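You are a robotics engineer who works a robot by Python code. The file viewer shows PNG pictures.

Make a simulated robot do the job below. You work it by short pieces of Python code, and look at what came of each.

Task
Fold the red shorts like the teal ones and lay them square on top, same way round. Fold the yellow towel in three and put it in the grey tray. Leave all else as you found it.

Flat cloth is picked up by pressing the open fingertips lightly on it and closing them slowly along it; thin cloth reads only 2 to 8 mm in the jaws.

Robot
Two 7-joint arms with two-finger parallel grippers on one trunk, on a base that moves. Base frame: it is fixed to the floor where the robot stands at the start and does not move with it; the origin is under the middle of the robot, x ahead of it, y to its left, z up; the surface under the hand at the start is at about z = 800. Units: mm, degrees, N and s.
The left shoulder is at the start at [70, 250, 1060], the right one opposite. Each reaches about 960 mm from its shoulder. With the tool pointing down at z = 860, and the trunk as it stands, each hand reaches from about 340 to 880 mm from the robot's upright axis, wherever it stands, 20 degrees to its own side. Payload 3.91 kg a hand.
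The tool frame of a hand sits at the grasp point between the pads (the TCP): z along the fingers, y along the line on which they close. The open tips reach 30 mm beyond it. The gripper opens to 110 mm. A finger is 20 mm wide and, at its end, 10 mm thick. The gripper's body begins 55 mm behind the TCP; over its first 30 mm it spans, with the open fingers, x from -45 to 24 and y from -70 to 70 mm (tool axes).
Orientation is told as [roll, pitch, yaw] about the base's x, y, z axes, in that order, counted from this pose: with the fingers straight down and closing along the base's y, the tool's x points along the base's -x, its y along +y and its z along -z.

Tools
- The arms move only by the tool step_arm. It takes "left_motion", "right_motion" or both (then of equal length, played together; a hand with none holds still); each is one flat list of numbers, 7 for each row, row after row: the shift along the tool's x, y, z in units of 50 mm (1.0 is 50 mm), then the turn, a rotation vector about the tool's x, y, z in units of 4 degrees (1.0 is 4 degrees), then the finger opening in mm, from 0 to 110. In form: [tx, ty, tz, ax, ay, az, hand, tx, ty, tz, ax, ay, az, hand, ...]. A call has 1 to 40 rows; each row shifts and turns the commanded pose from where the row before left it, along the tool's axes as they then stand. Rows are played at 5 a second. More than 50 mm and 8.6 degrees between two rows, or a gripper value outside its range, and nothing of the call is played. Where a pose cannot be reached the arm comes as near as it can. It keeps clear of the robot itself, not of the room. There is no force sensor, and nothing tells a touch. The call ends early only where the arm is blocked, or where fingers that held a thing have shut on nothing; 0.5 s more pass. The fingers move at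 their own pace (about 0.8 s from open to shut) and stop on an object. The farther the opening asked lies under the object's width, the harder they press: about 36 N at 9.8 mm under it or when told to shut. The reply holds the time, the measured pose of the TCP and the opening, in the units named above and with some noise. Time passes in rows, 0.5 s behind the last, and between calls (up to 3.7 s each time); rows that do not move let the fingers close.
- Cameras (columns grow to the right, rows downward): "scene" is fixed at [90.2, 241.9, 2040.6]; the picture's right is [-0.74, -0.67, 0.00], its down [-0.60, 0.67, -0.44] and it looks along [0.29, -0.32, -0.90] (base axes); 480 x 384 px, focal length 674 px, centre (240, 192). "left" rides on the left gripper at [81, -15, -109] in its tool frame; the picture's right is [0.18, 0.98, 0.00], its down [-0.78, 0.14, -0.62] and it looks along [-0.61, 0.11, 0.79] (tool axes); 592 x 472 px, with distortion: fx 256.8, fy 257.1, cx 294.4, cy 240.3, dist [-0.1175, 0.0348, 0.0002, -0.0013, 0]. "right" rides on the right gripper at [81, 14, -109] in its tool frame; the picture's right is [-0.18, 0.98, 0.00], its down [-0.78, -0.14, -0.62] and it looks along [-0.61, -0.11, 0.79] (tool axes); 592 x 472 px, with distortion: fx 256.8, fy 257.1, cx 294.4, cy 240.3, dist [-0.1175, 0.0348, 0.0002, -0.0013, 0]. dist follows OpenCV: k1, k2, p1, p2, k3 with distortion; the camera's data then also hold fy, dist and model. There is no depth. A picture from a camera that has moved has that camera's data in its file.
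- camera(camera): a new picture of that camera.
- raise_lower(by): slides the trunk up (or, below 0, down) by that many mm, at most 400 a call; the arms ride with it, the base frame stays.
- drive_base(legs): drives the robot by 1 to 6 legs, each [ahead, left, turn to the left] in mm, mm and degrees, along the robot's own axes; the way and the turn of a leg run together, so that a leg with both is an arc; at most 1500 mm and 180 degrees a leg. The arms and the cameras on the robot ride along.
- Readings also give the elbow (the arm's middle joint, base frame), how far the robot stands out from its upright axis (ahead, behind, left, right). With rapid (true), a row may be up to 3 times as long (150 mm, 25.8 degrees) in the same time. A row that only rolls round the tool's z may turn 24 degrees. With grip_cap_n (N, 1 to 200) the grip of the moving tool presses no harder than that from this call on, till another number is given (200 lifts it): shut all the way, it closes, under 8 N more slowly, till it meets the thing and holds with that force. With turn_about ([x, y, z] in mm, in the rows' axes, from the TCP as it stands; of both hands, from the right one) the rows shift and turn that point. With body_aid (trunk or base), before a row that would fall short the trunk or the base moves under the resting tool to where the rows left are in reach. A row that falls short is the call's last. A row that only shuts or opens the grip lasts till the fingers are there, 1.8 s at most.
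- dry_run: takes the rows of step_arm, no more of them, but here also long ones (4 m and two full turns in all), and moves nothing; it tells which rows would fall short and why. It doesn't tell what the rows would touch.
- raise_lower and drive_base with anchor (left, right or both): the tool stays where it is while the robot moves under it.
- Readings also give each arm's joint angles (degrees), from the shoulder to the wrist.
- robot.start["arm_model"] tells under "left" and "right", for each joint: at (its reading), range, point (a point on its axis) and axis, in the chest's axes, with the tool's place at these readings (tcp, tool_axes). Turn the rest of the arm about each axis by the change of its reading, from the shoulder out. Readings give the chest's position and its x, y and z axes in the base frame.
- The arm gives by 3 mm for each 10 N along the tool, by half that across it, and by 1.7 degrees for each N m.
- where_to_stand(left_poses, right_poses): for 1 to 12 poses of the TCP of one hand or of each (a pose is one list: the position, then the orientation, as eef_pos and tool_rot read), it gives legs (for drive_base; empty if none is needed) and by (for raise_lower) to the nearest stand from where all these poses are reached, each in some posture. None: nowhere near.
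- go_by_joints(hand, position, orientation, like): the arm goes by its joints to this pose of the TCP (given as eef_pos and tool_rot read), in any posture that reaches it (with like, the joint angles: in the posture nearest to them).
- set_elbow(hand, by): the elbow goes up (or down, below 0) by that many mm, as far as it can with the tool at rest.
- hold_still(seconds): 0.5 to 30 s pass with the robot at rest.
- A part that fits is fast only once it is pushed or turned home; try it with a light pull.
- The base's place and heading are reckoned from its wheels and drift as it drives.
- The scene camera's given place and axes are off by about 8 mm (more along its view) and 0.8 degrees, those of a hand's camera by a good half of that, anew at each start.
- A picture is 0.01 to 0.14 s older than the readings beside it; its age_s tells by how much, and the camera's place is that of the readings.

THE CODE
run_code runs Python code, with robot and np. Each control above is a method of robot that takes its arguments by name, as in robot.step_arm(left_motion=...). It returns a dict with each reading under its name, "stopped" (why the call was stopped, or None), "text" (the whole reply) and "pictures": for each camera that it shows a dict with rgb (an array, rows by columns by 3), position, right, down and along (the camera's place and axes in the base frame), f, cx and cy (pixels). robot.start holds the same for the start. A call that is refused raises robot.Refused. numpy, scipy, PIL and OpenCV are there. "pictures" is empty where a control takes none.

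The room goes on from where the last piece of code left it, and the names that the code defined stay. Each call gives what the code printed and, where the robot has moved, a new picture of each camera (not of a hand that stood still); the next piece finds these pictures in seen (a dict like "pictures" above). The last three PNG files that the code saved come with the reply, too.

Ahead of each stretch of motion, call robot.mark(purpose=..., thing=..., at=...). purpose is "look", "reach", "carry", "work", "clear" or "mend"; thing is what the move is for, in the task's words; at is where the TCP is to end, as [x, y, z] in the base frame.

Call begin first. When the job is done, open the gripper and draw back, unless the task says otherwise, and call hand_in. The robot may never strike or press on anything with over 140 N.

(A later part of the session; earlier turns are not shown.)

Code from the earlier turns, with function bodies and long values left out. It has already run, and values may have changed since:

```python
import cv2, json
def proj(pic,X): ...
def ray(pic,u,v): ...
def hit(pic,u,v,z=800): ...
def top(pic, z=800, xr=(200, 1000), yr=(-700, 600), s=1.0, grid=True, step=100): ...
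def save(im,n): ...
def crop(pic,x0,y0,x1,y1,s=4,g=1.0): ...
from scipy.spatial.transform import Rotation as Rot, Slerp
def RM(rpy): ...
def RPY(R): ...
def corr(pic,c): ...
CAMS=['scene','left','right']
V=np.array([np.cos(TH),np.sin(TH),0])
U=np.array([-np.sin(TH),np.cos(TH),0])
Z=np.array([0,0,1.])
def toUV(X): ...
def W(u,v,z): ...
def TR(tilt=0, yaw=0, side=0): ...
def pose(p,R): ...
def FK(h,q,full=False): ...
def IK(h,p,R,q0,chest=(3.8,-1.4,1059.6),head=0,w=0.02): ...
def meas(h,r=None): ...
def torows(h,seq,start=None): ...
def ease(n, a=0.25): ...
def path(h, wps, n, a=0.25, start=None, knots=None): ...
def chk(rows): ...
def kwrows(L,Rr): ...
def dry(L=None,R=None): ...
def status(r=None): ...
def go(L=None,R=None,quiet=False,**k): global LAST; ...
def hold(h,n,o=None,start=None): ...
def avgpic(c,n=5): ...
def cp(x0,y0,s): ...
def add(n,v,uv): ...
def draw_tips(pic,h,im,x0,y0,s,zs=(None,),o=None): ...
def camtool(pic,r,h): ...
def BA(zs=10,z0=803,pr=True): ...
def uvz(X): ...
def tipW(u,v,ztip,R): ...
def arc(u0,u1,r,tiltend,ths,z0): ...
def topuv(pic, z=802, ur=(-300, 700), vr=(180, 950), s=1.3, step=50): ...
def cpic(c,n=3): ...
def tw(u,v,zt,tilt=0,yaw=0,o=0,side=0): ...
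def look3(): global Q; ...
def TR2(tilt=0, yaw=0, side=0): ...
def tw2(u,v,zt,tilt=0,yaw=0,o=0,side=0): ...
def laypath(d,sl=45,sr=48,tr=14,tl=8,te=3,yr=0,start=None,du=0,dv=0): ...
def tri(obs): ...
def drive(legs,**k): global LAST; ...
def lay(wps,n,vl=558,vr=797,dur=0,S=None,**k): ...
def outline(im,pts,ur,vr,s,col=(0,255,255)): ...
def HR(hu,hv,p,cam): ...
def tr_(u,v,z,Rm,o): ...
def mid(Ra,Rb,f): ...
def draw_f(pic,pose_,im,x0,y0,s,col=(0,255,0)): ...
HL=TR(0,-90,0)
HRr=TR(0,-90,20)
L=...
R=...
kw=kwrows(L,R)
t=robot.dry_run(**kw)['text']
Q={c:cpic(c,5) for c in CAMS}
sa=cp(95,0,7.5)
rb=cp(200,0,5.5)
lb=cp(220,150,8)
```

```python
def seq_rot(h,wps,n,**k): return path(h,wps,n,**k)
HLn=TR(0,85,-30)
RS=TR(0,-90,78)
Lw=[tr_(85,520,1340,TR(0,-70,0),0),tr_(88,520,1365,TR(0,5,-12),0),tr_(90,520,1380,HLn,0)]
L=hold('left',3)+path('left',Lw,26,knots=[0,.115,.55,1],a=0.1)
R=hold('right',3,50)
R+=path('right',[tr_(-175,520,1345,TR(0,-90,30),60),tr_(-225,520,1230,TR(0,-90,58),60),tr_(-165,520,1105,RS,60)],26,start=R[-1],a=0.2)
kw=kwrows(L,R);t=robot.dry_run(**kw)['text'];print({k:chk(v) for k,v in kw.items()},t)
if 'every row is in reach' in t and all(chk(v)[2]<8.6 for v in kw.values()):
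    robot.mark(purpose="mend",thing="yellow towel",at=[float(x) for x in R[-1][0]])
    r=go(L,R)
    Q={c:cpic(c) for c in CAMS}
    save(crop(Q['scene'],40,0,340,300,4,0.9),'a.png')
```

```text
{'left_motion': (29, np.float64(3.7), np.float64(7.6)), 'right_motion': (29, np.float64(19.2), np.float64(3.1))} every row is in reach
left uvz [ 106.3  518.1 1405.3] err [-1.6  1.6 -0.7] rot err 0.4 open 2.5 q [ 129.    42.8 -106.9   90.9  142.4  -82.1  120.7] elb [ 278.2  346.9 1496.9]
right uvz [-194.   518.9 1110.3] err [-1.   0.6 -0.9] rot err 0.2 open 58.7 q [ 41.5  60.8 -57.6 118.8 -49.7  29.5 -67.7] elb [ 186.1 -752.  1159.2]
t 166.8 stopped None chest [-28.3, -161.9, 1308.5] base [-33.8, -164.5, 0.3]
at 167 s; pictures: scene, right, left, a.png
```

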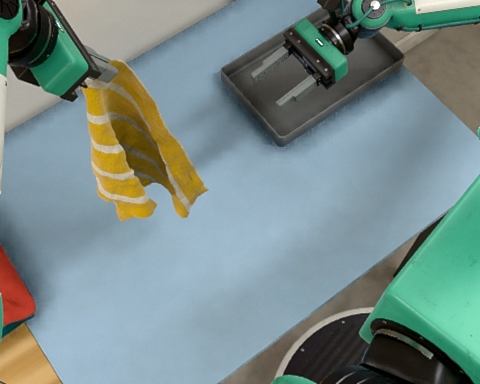

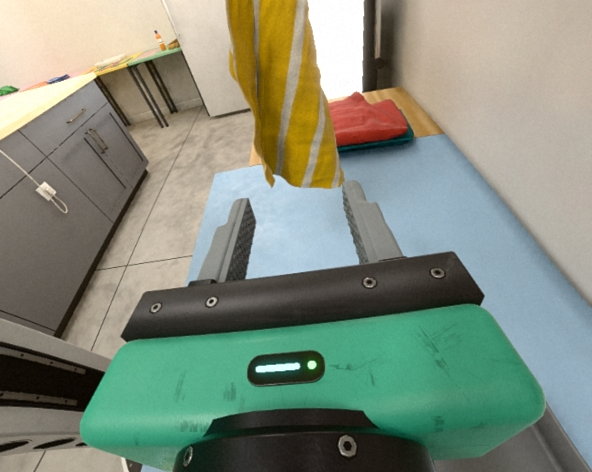

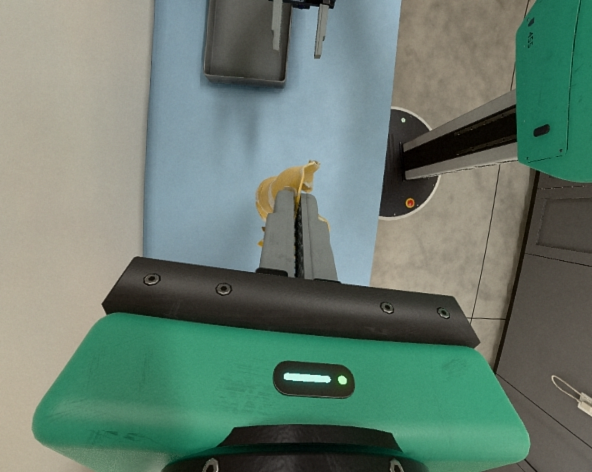

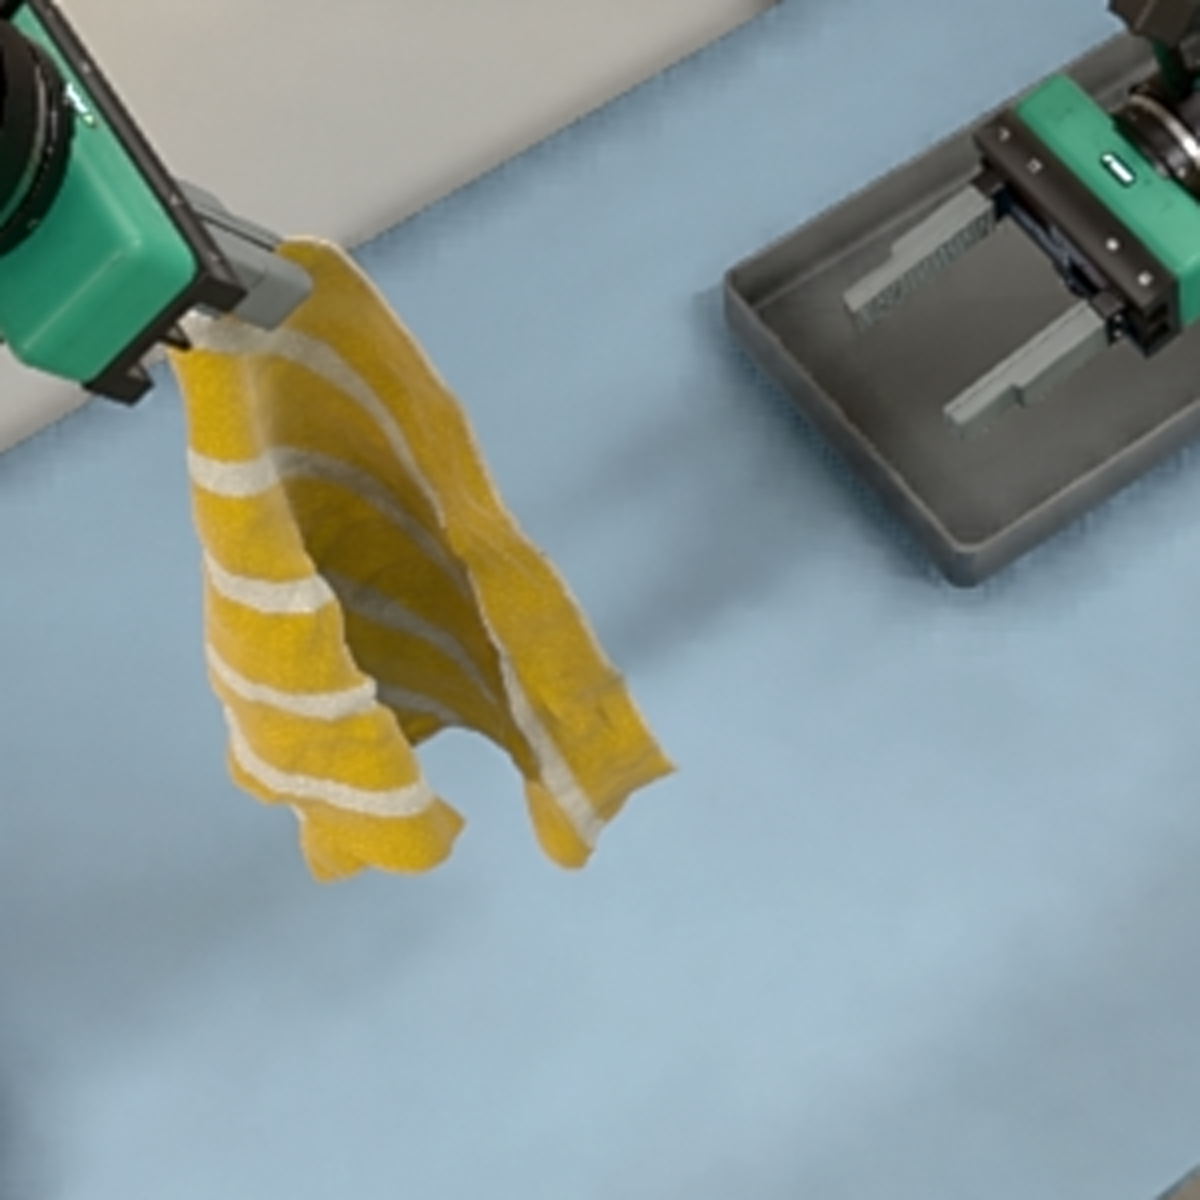

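```python
Q={c:cpic(c,5) for c in CAMS}
save(cv2.resize(Q['scene']['rgb'][50:230,70:220],None,fx=7.5,fy=7.5,interpolation=cv2.INTER_LANCZOS4),'a.png')
save(cv2.resize(Q['right']['rgb'][0:210,200:380],None,fx=6,fy=6,interpolation=cv2.INTER_LANCZOS4),'b.png')
save(cv2.resize(Q['left']['rgb'][145:265,240:345],None,fx=9,fy=9,interpolation=cv2.INTER_LANCZOS4),'c.png')
```

```text
at 170 s; pictures: a.png, b.png, c.png
```

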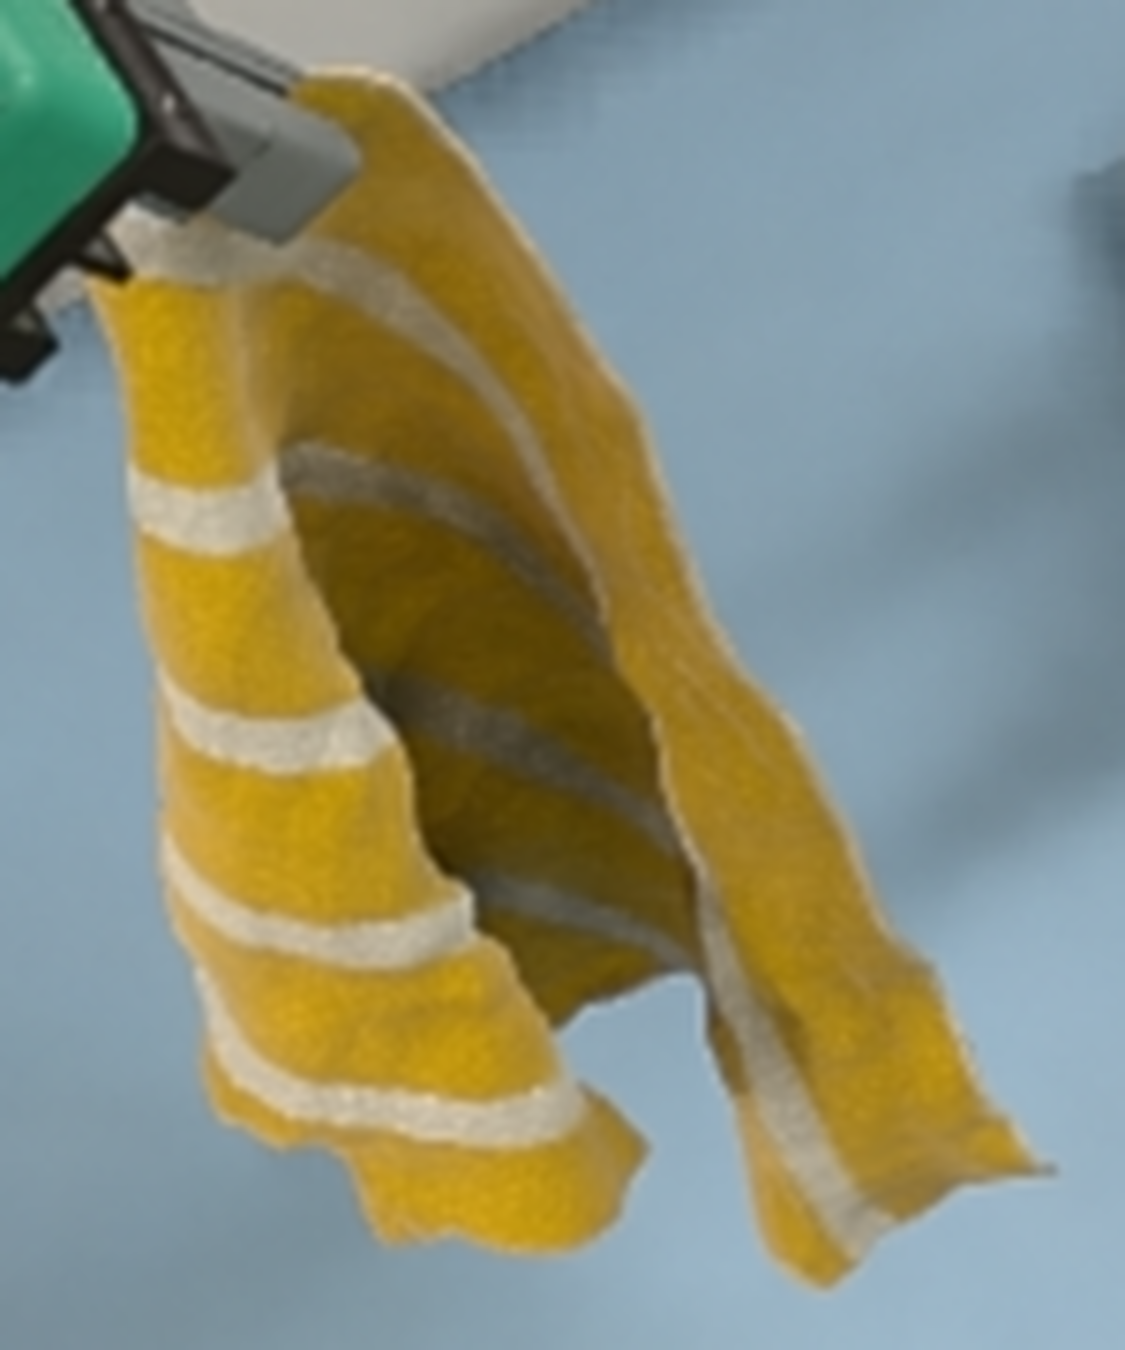

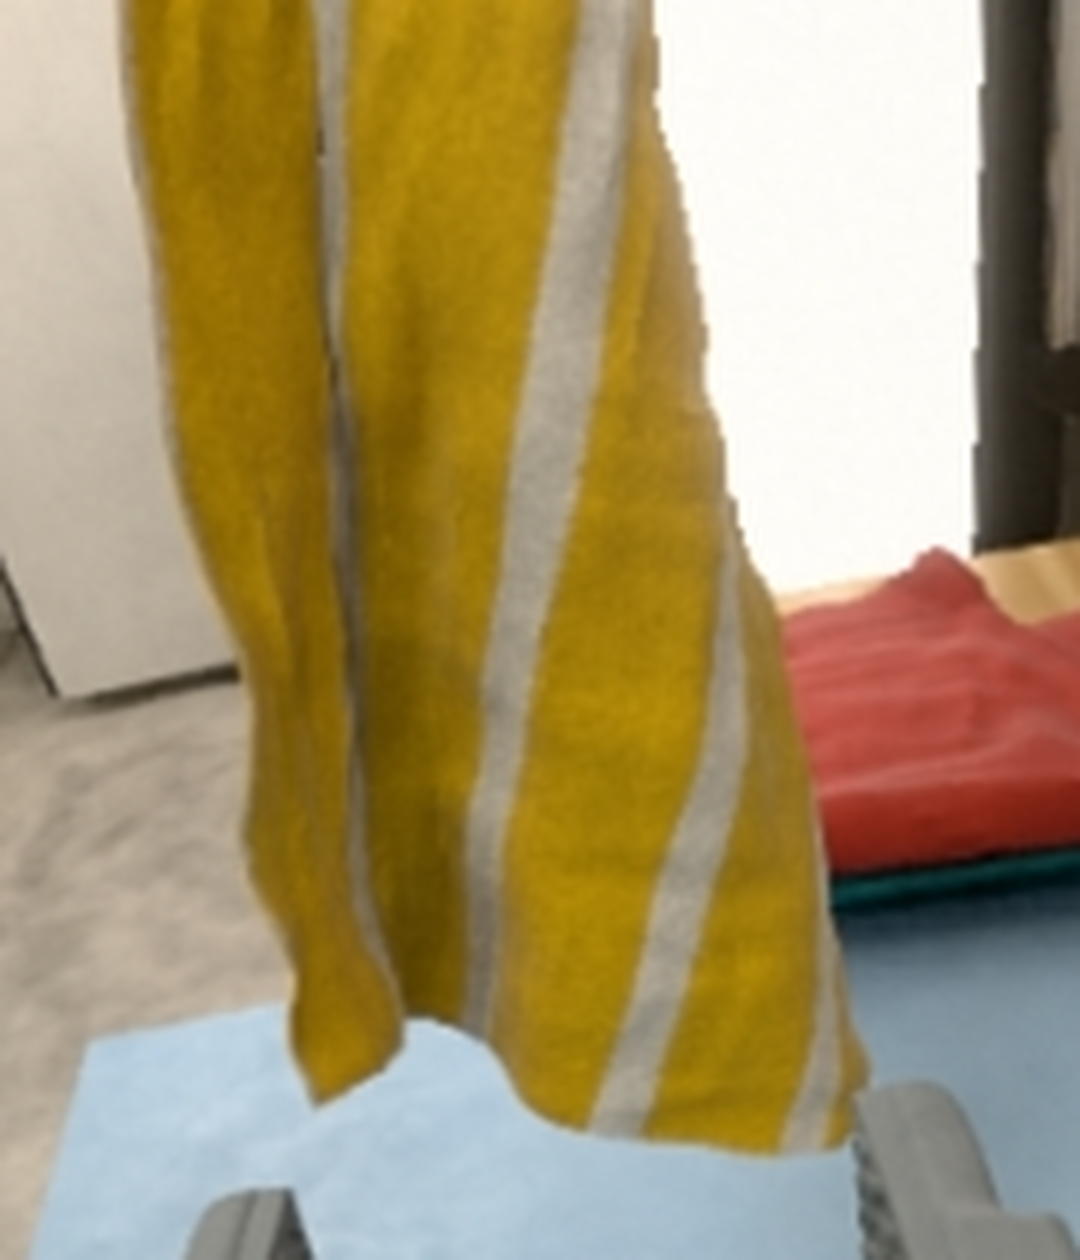

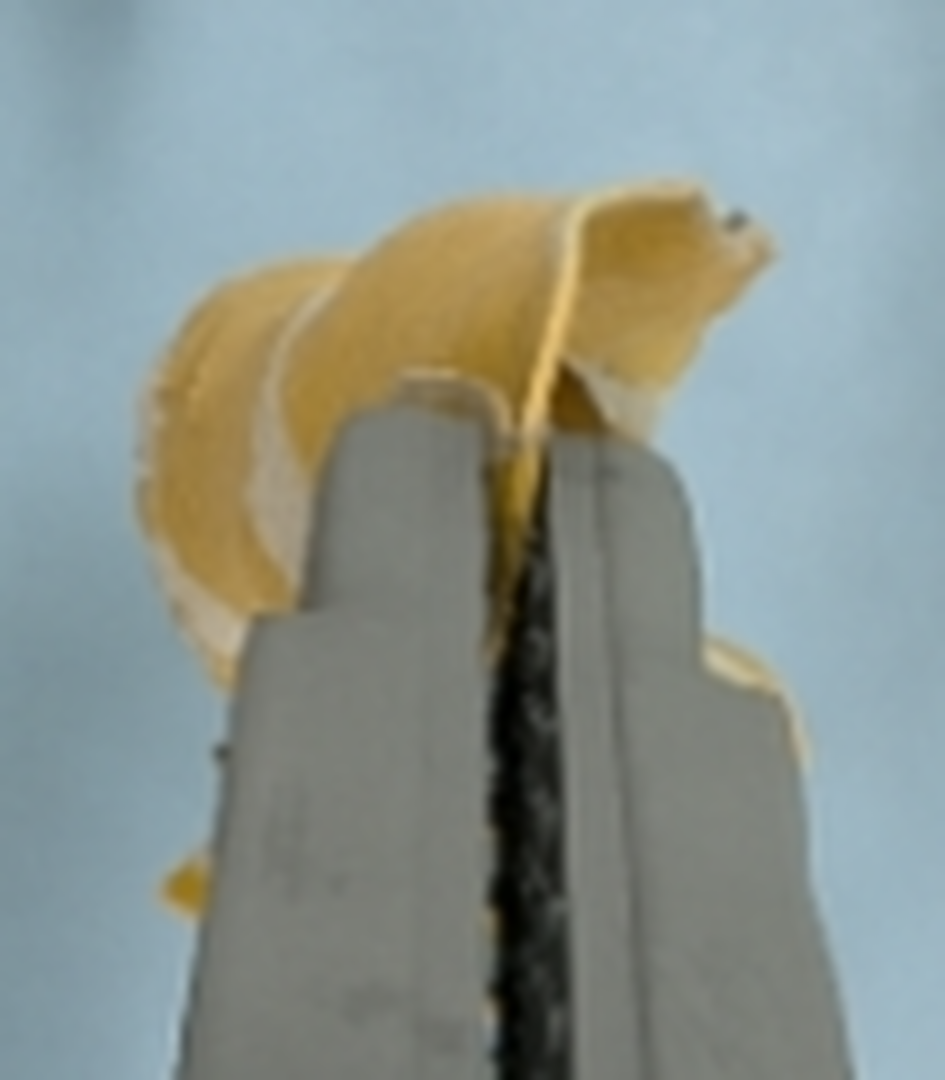

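```python
sa=cp(70,50,7.5);rb=cp(200,0,6);lb=cp(240,145,9)
HP={}
for nm,obs in {
'D':[(Q['scene'],sa(1055,1170)),(Q['right'],rb(316,1106)),(Q['left'],lb(770,248))],
'D sr':[(Q['scene'],sa(1055,1170)),(Q['right'],rb(316,1106))],
'D lr':[(Q['left'],lb(770,248)),(Q['right'],rb(316,1106))],
'stripe1 end':[(Q['scene'],sa(875,1238)),(Q['right'],rb(402,1030)),(Q['left'],lb(662,408))],
'white edge bump':[(Q['scene'],sa(930,965)),(Q['right'],rb(250,860))],
'white edge bump2':[(Q['scene'],sa(790,725)),(Q['right'],rb(180,480))],
'stripe4 end':[(Q['scene'],sa(690,970)),(Q['right'],rb(805,1155))],
'E':[(Q['scene'],sa(648,1152)),(Q['left'],lb(805,765))],
'C?':[(Q['scene'],sa(385,1243)),(Q['left'],lb(160,890))],
}.items():
    X,e=tri(obs);HP[nm]=X;print(nm,uvz(X),e)
p,Rm=meas('left');tipL=p+Rm[:,2]*30;print('tip',uvz(tipL),{k:round(float(np.linalg.norm(v-tipL))) for k,v in HP.items()})
```

```text
D [ 11.  444.6 997.2] [4.9, 1.4, 5.5]
D sr [  6.5 445.7 998.9] [0.2, 0.2]
D lr [ 15.6 442.7 992. ] [0.1, 0.1]
stripe1 end [ 50.5 462.6 985.6] [4.1, 1.0, 4.5]
white edge bump [  11.4  462.4 1067.1] [13.0, 13.0]
white edge bump2 [  20.3  480.4 1142.8] [22.1, 22.1]
stripe4 end [ 31.3 563.7 938.8] [3.1, 3.1]
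E [ 113.4  446.4 1142.2] [11.9, 11.9]
C? [158.2 559.1 964.8] [30.8, 30.8]
tip [  91.2  518.3 1379.4] {'D': 397, 'D sr': 396, 'D lr': 402, 'stripe1 end': 400, 'white edge bump': 327, 'white edge bump2': 250, 'stripe4 end': 447, 'E': 249, 'C?': 422}
at 170 s; pictures: none, as the robot has not moved
```

```python
HLe=TR2(25,-52)
L=path('left',[tr_(88,520,1375,TR2(0,15),0),tr_(85,520,1370,HLe,0)],22,knots=[0,.5,1],a=0.12)
R=path('right',[tr_(-140,530,1140,RS,60)],22)
kw=kwrows(L,R);t=robot.dry_run(**kw)['text'];print({k:chk(v) for k,v in kw.items()},t)
if 'every row is in reach' in t and all(chk(v)[2]<8.6 for v in kw.values()):
    robot.mark(purpose="mend",thing="yellow towel",at=[float(x) for x in L[-1][0]])
    r=go(L,R)
    _=robot.camera(camera='scene')
    Q={c:cpic(c,4) for c in CAMS}
    save(cv2.resize(Q['scene']['rgb'][30:230,50:230],None,fx=6.5,fy=6.5,interpolation=cv2.INTER_LANCZOS4),'a.png')
    save(cv2.resize(Q['right']['rgb'][0:270,180:420],None,fx=5,fy=5,interpolation=cv2.INTER_LANCZOS4),'b.png')
```

```text
{'left_motion': (22, np.float64(2.7), np.float64(7.5)), 'right_motion': (22, np.float64(2.5), np.float64(0.0))} every row is in reach
left uvz [  96.   510.8 1396.7] err [-1.2  1.3 -0.5] rot err 0.4 open 2.5 q [117.4  46.1 -85.7 102.7 115.4 -83.1  -2. ] elb [ 293.8  363.9 1445. ]
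right uvz [-168.8  529.5 1145. ] err [-0.3  0.6 -1.2] rot err 0.3 open 58.7 q [ 49.5  58.3 -61.1 118.8 -54.7  28.4 -57.9] elb [ 216. -742. 1171.]
t 174.8 stopped None chest [-28.3, -161.9, 1309.2] base [-33.8, -164.5, 0.3]
at 175 s; pictures: scene, right, left, a.png, b.png
```

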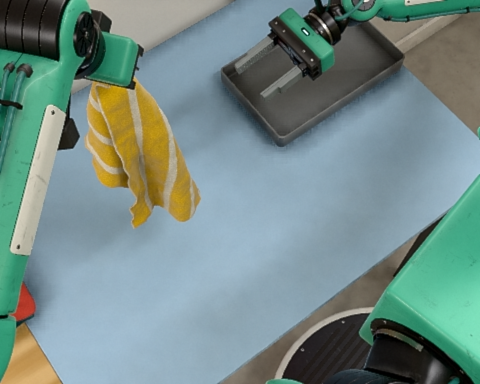

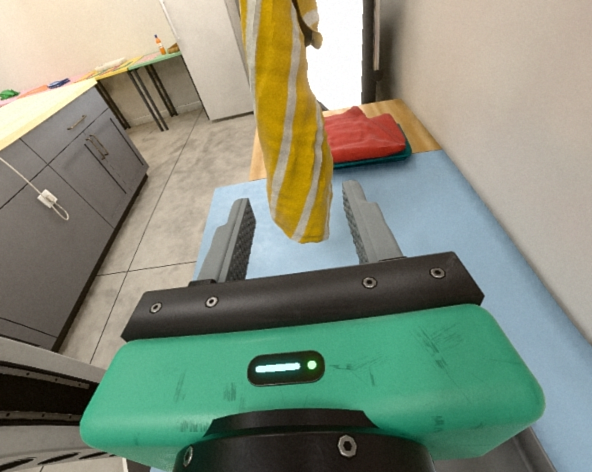

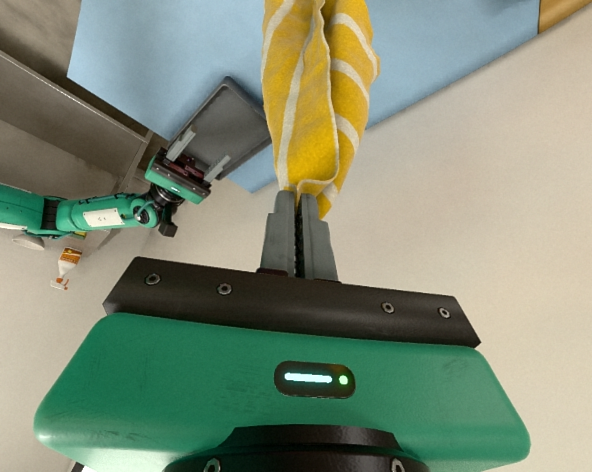

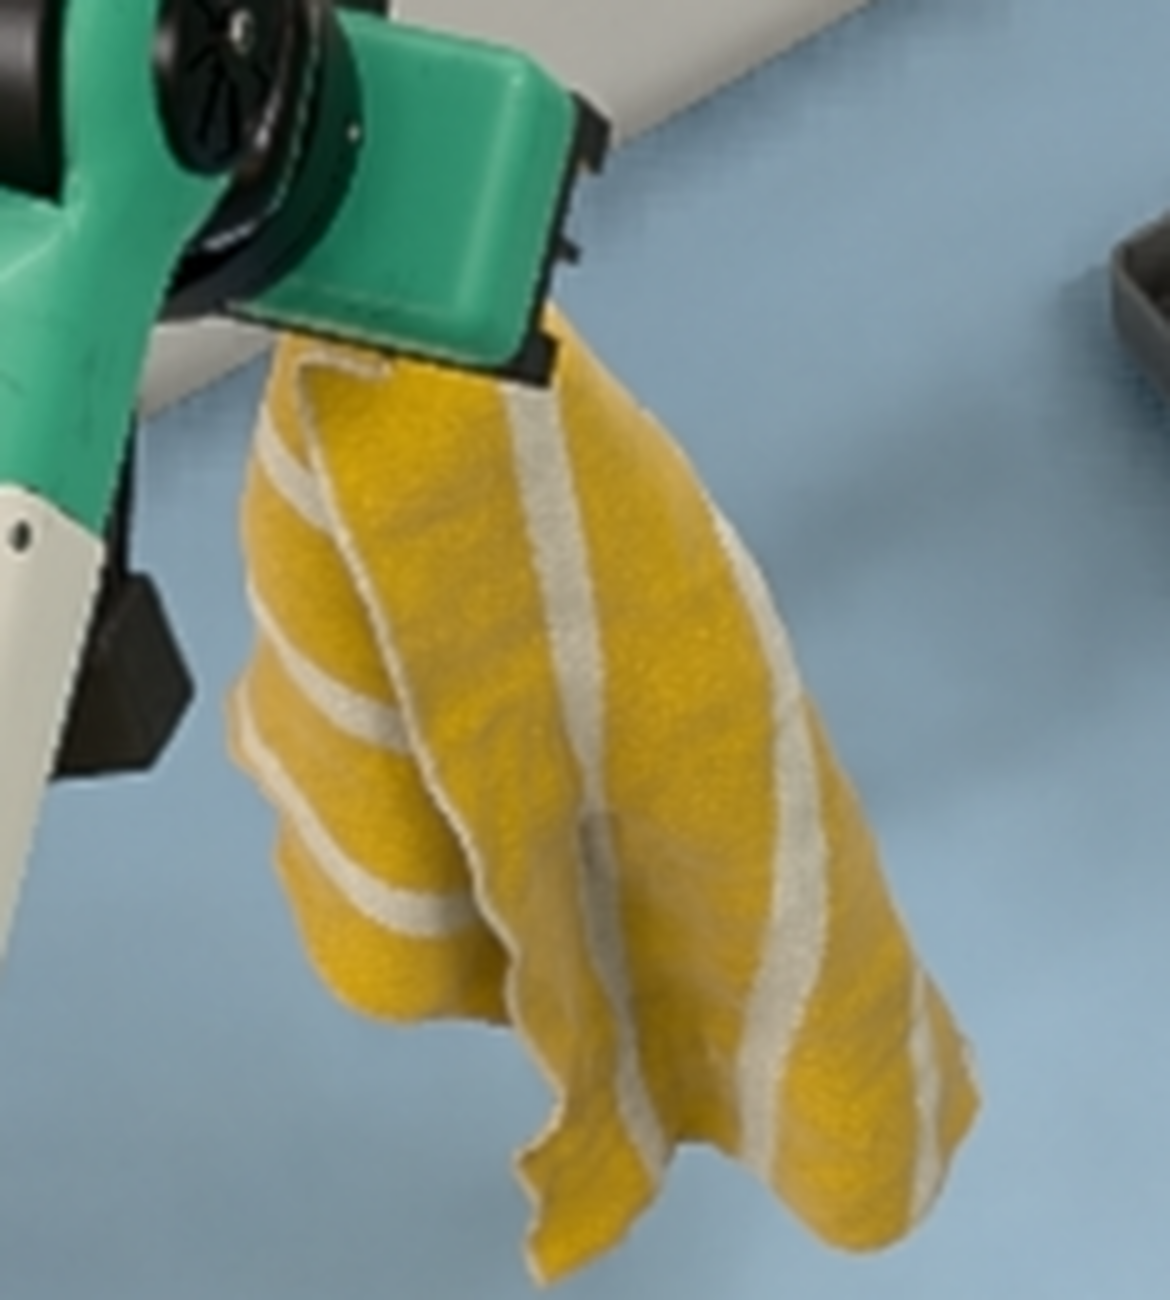

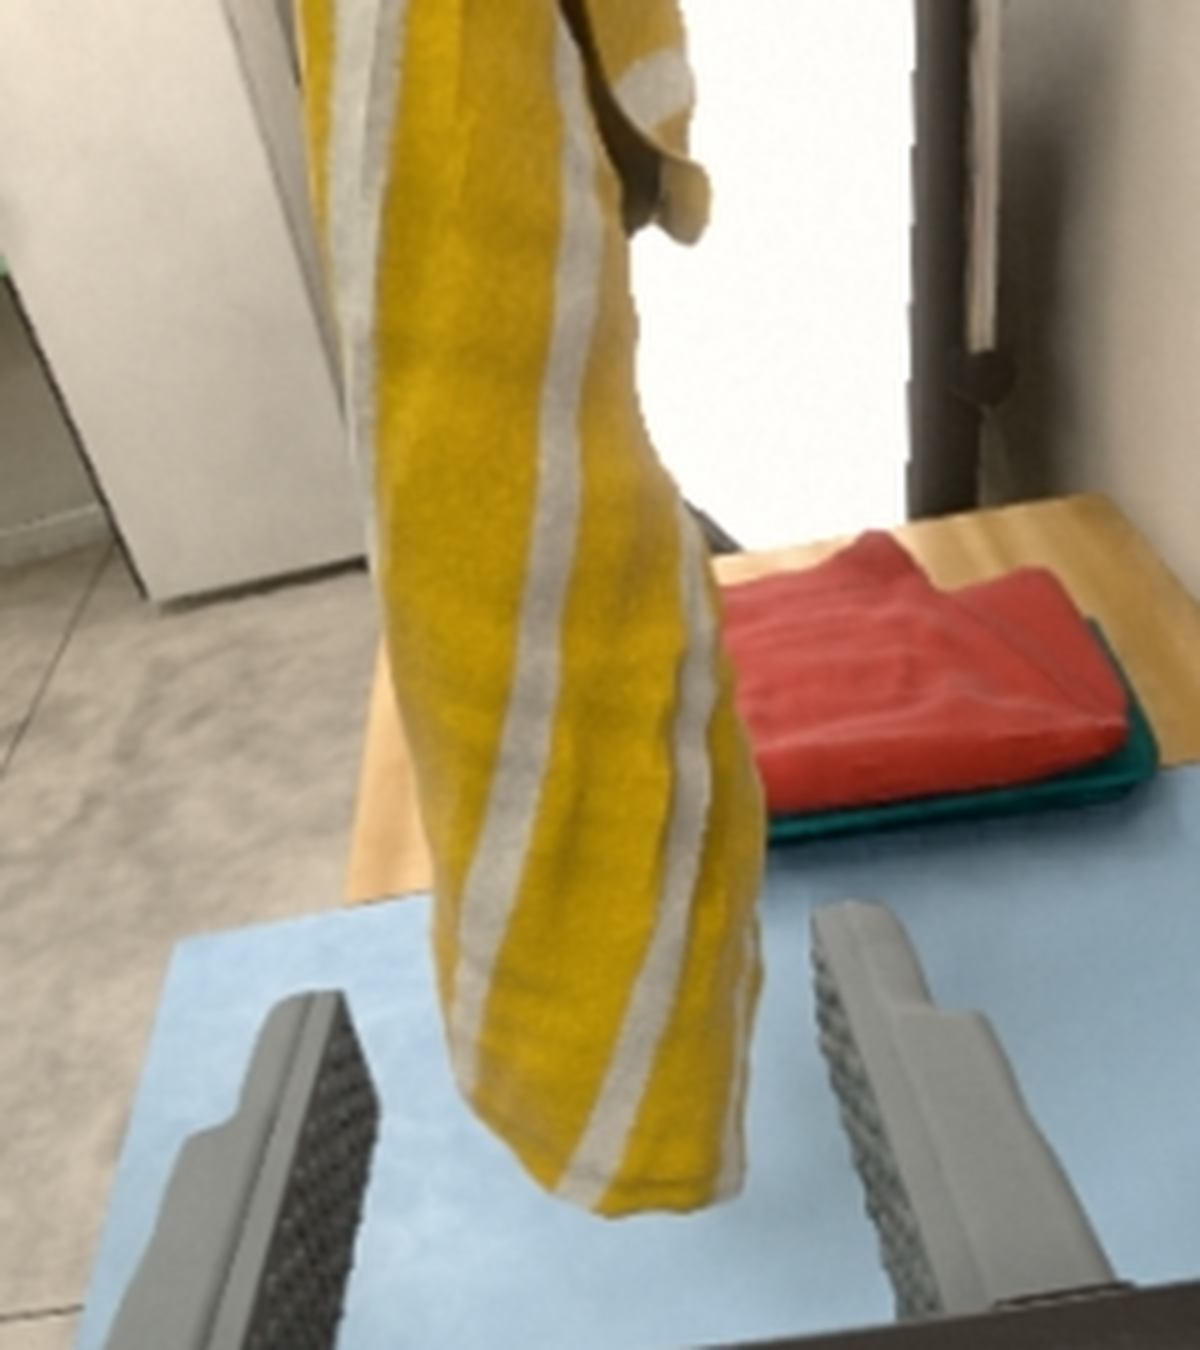

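```python
save(cv2.resize(Q['left']['rgb'][0:230,245:400],None,fx=6,fy=6,interpolation=cv2.INTER_LANCZOS4),'c.png')
im=cv2.resize(Q['right']['rgb'][0:70,275:345],None,fx=14,fy=14,interpolation=cv2.INTER_LANCZOS4);save((255*(im/255.)**0.7).astype(np.uint8),'b.png')
rb=cp(180,0,5)
# rays of the right camera drawn into the other pictures
im=cv2.resize(Q['scene']['rgb'][30:230,50:230],None,fx=6.5,fy=6.5,interpolation=cv2.INTER_LANCZOS4)
for uv,col in [((706,168),(255,0,0)),((690,245),(0,0,255)),((622,100),(0,255,0))]:
    o,d=ray(Q['right'],*rb(*uv))
    for u_ in range(0,201,20):
        X=o+d*(u_-o@U)/(d@U);q=(proj(Q['scene'],X)-[50,30]+.5)*6.5
        cv2.circle(im,(int(q[0]),int(q[1])),3,col,-1);cv2.putText(im,str(u_),(int(q[0]),int(q[1])-4),0,0.4,col,1)
        if u_ in (60,100,140): print(uv,uvz(X),'left px',(proj(Q['left'],X)-[245,0])*6)
save(im,'a.png')
```

```text
(706, 168) [  60.   574.8 1188.8] left px [458.9 668.6]
(706, 168) [ 100.   578.7 1181.1] left px [640.  543.6]
(706, 168) [ 140.   582.6 1173.4] left px [839.6 407.8]
(690, 245) [  60.   569.8 1175.3] left px [444.7 610.5]
(690, 245) [ 100.   573.1 1165.9] left px [620.1 477.2]
(690, 245) [ 140.   576.3 1156.5] left px [812.7 332.8]
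(622, 100) [  60.   559.5 1203.5] left px [407.2 661. ]
(622, 100) [ 100.   561.4 1197.6] left px [591.1 524.9]
(622, 100) [ 140.   563.4 1191.7] left px [798.9 373.7]
at 175 s; pictures: c.png, b.png, a.png
```

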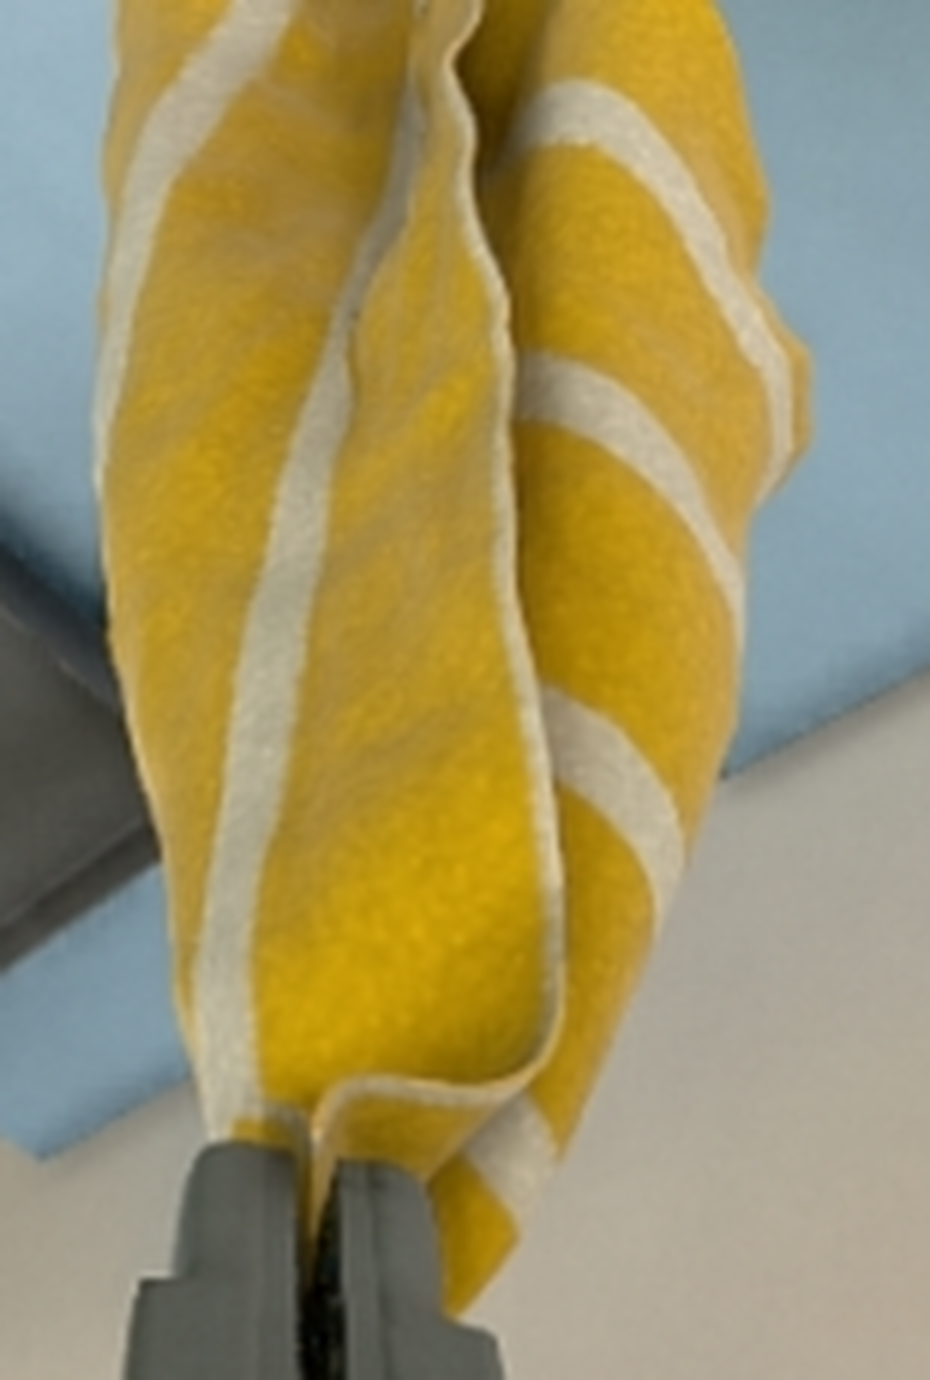

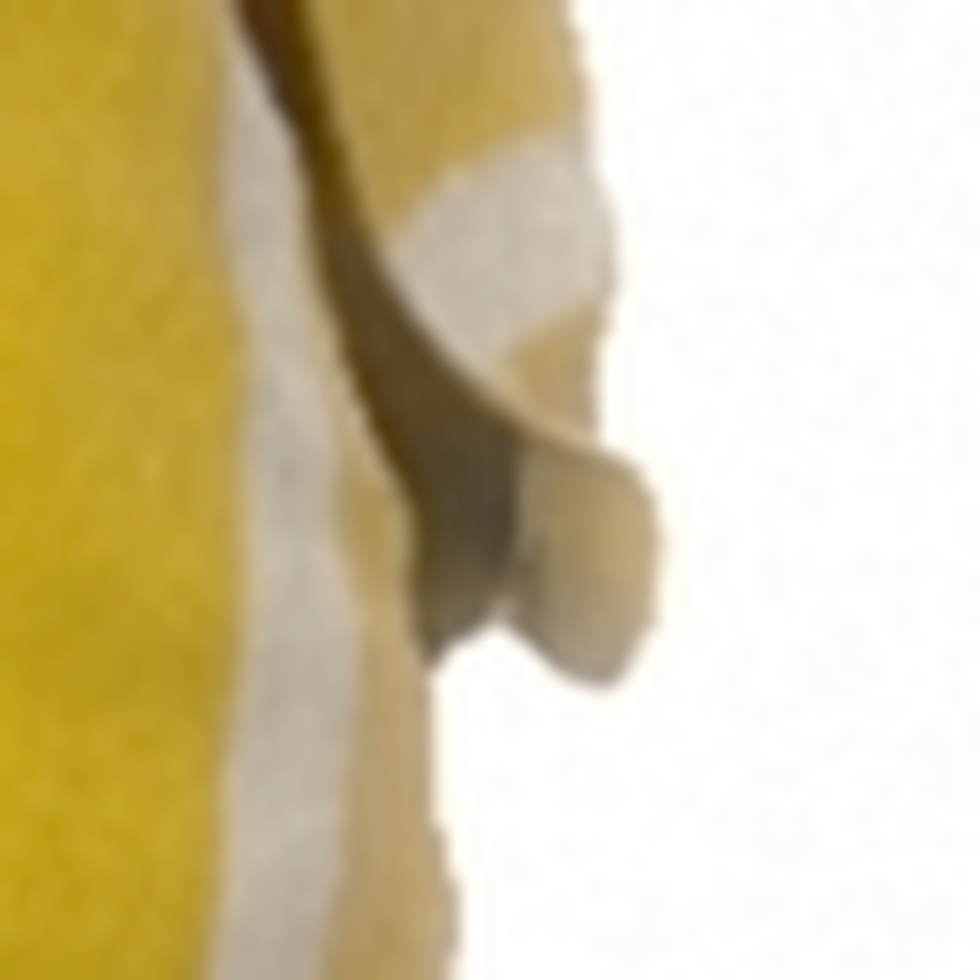

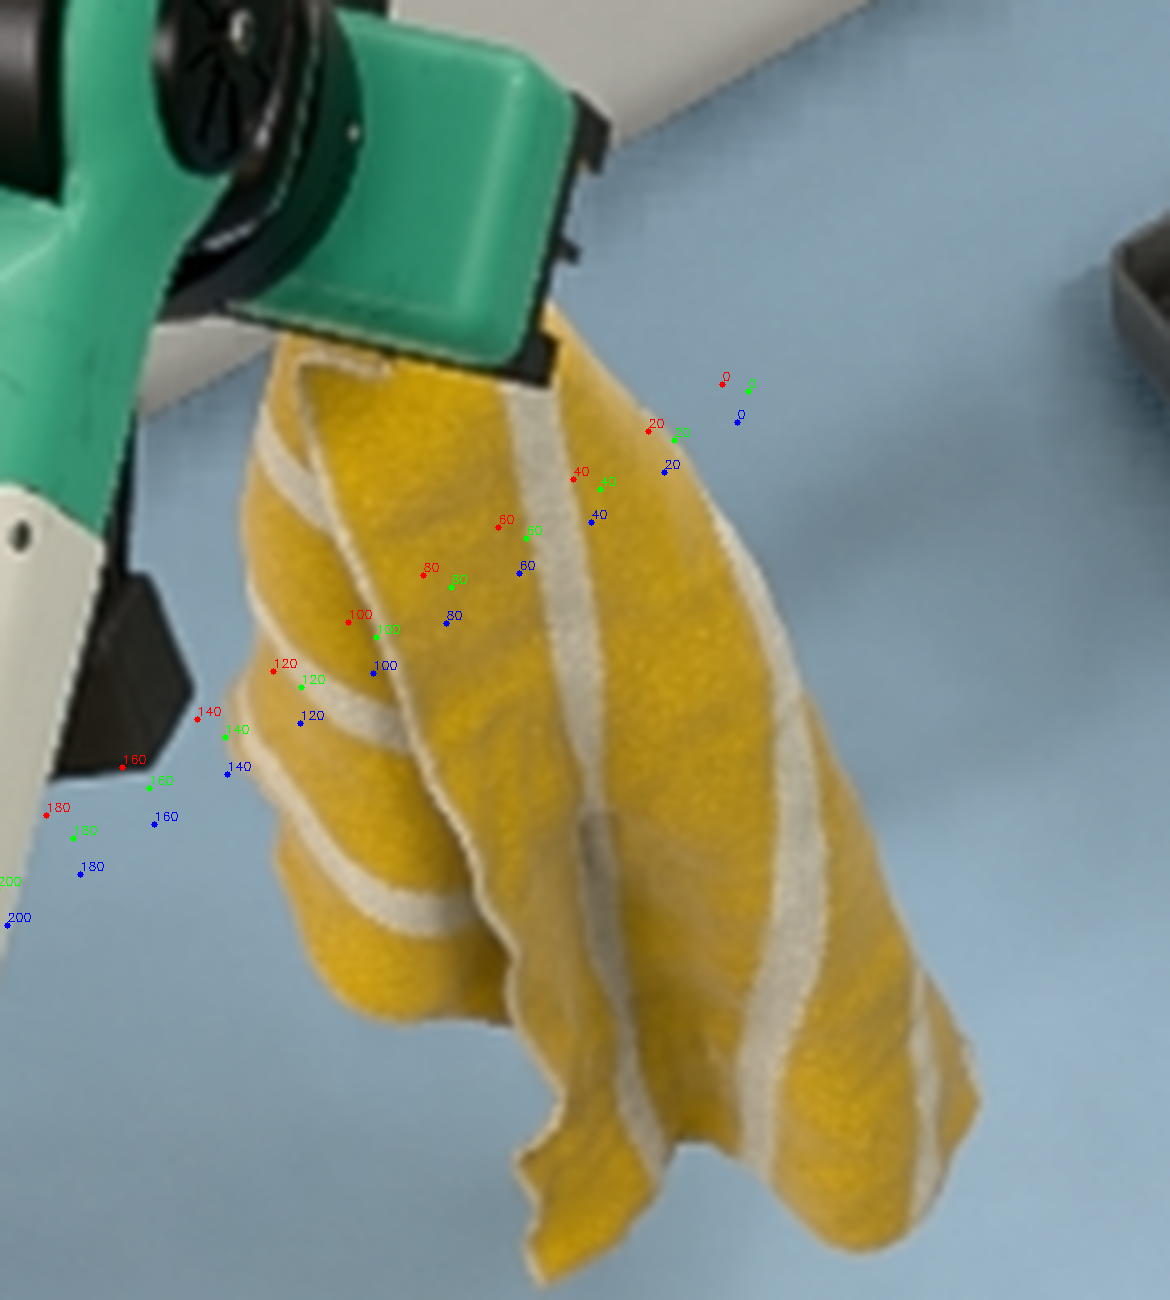

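```python
def Rz(a): return Rot.from_euler('z',a,degrees=True).as_matrix()
RS2=Rz(24)@TR(0,-90,82)
R=path('right',[tr_(-70,600,1180,mid(RS,RS2,.6),50),tr_(5,607,1200,RS2,44)],11)
kw=kwrows(None,R);t=robot.dry_run(**kw)['text'];print({k:chk(v) for k,v in kw.items()},t)
Qprev=Q
if 'every row is in reach' in t:
    robot.mark(purpose="reach",thing="yellow towel",at=[float(x) for x in W(70,575,1195)])
    r=go(R=R)
    Q={c:cpic(c,3) for c in CAMS}
    im=cv2.resize(Q['right']['rgb'][0:260,170:410],None,fx=5,fy=5,interpolation=cv2.INTER_LANCZOS4)
    im=(255*(im/255.)**0.75).astype(np.uint8)
    for uv,col in [((706,168),(255,0,0)),((690,245),(0,0,255)),((622,100),(0,160,0))]:
        o,d=ray(Qprev['right'],*rb(*uv))
        for u_ in range(40,161,20):
            X=o+d*(u_-o@U)/(d@U);q=(proj(Q['right'],X)-[170,0]+.5)*5
            cv2.circle(im,(int(q[0]),int(q[1])),3,col,-1);cv2.putText(im,str(u_),(int(q[0]),int(q[1])-4),0,0.4,col,1)
    save(im,'b.png')
```

```text
{'right_motion': (11, np.float64(23.4), np.float64(2.8))} every row is in reach
left uvz [  97.   510.4 1396.5] err [-1.4  2.3 -0.7] rot err 0.3 open 2.5 q [117.5  46.2 -85.6 102.9 115.5 -83.2  -1.8] elb [ 293.8  363.9 1445. ]
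right uvz [ -21.2  618.4 1202.4] err [-0.5  1.  -1.8] rot err 0.3 open 45.7 q [ 63.9  26.3 -59.3  81.2 -44.   60.4 -69.9] elb [ 372.  -572.  1156.8]
t 180.1 stopped None chest [-27.2, -161.2, 1308.5] base [-33.8, -164.5, 0.3]
at 180 s; pictures: scene, right, b.png
```

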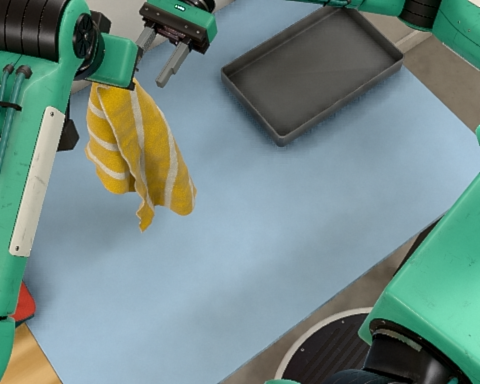

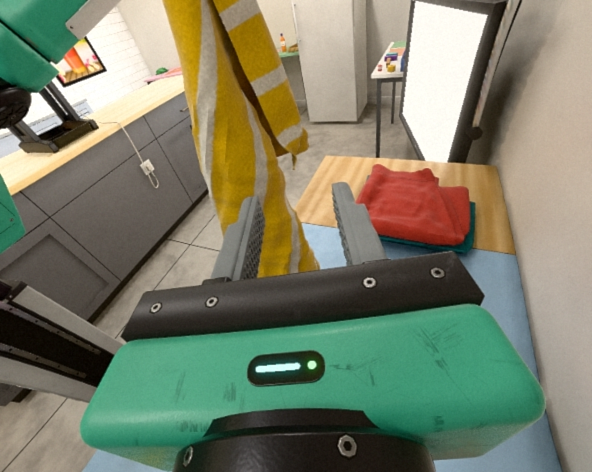

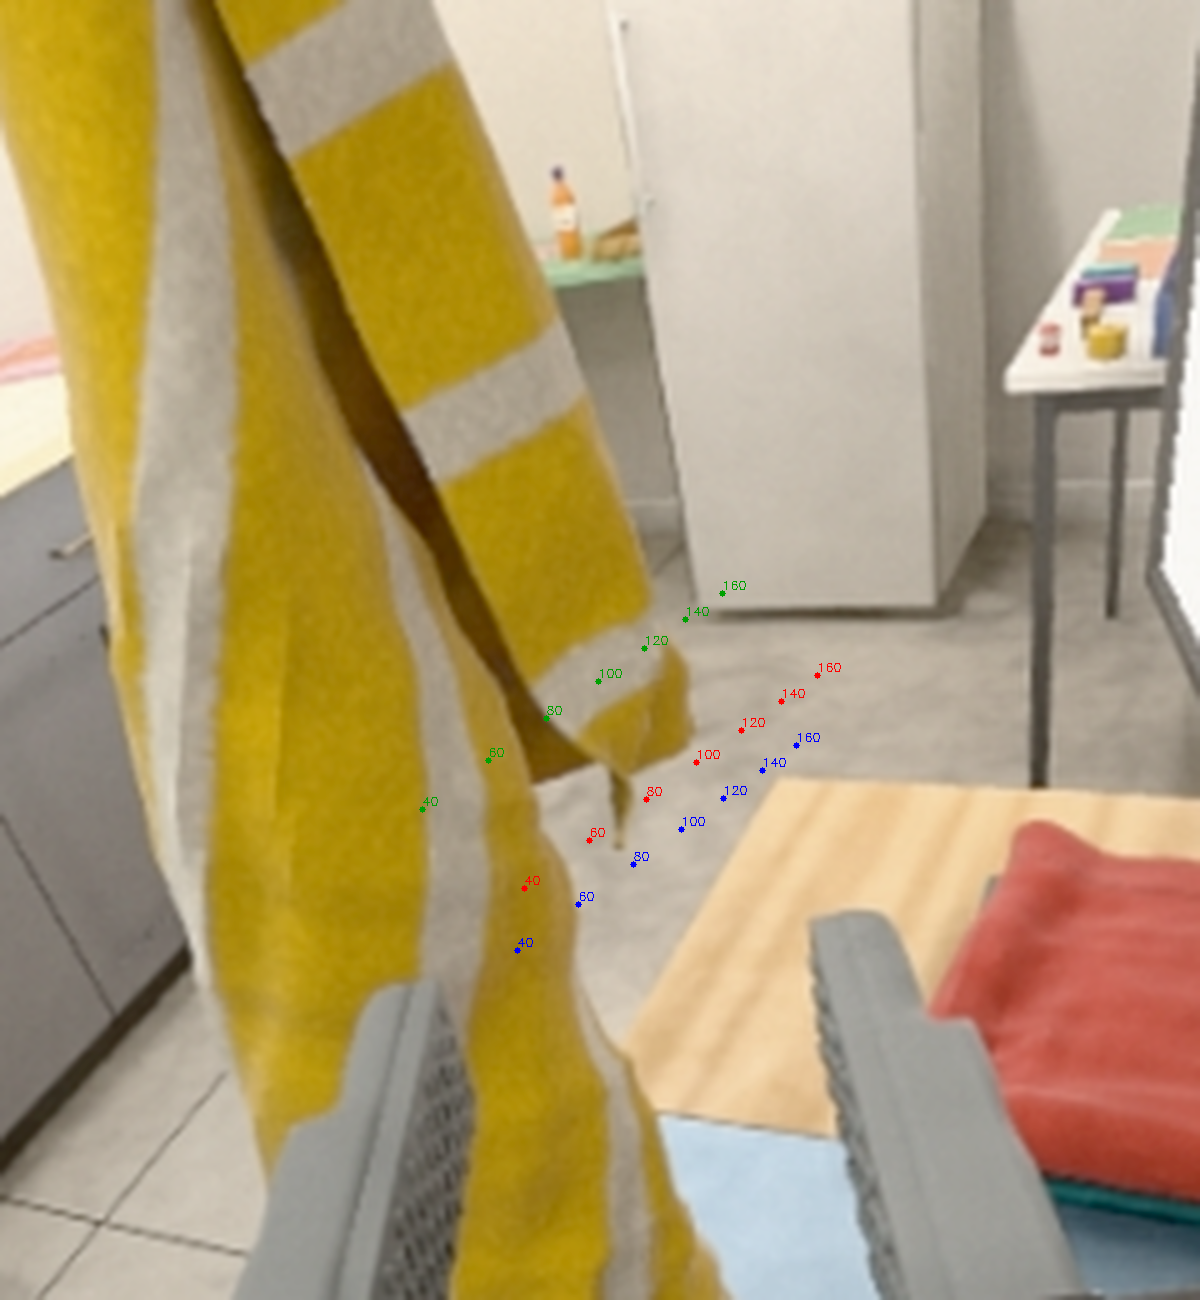

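```python
rn=cp(170,0,5)
for nm,a_,b_ in [('tab tip',(690,245),(620,848)),('kink',(700,165),(615,770)),('stripe end up',(612,88),(533,690)),('stripe end low',(648,130),(575,738))]:
    X,e=tri([(Qprev['right'],rb(*a_)),(Q['right'],rn(*b_))]);HP[nm]=X;print(nm,uvz(X),e)
Xt=(HP['tab tip']+HP['kink'])/2
RS3=Rz(24)@TR(0,-90,84)
a3=RS3[:,2];far=RS3[:,1]*np.sign(RS3[:,1]@V)
def epose(X,adv,lat,dz,o): return (X+a3*(adv-30)+far*lat+Z*dz,RS3,o)
R=path('right',[epose(Xt,-22,11,3,30)],8)
r=go(R=R)
Qp2=Q
Q={c:cpic(c,3) for c in ('right','scene')}
im=cv2.resize(Q['right']['rgb'][60:260,200:400],None,fx=6,fy=6,interpolation=cv2.INTER_LANCZOS4);im=(255*(im/255.)**0.75).astype(np.uint8)
for nm in ('tab tip','kink','stripe end low'):
    q=(proj(Q['right'],HP[nm])-[200,60]+.5)*6;cv2.circle(im,(int(q[0]),int(q[1])),4,(255,0,0),1)
save(draw_f(Q['right'],epose(Xt,18,11,1,30),im,200,60,6),'b.png')
```

```text
tab tip [  80.   570.3 1172.3] [1.9, 1.9]
kink [  78.5  573.8 1188.6] [3.0, 3.0]
stripe end up [  82.2  558.2 1203.7] [1.1, 1.1]
stripe end low [  81.6  564.7 1194.8] [1.0, 1.0]
left uvz [  97.5  510.5 1396.5] err [-1.2  2.8 -0.7] rot err 0.3 open 2.5 q [117.6  46.2 -85.6 102.8 115.5 -83.2  -1.8] elb [ 293.8  363.8 1444. ]
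right uvz [  38.1  602.6 1187.6] err [-0.2  1.7 -1.3] rot err 0.4 open 29.7 q [ 63.5  20.  -61.6  78.5 -44.6  56.  -71.4] elb [ 383.9 -531.  1146. ]
t 182.1 stopped None chest [-27.0, -160.7, 1308.0] base [-33.8, -164.5, 0.3]
at 182 s; pictures: scene, right, b.png
```

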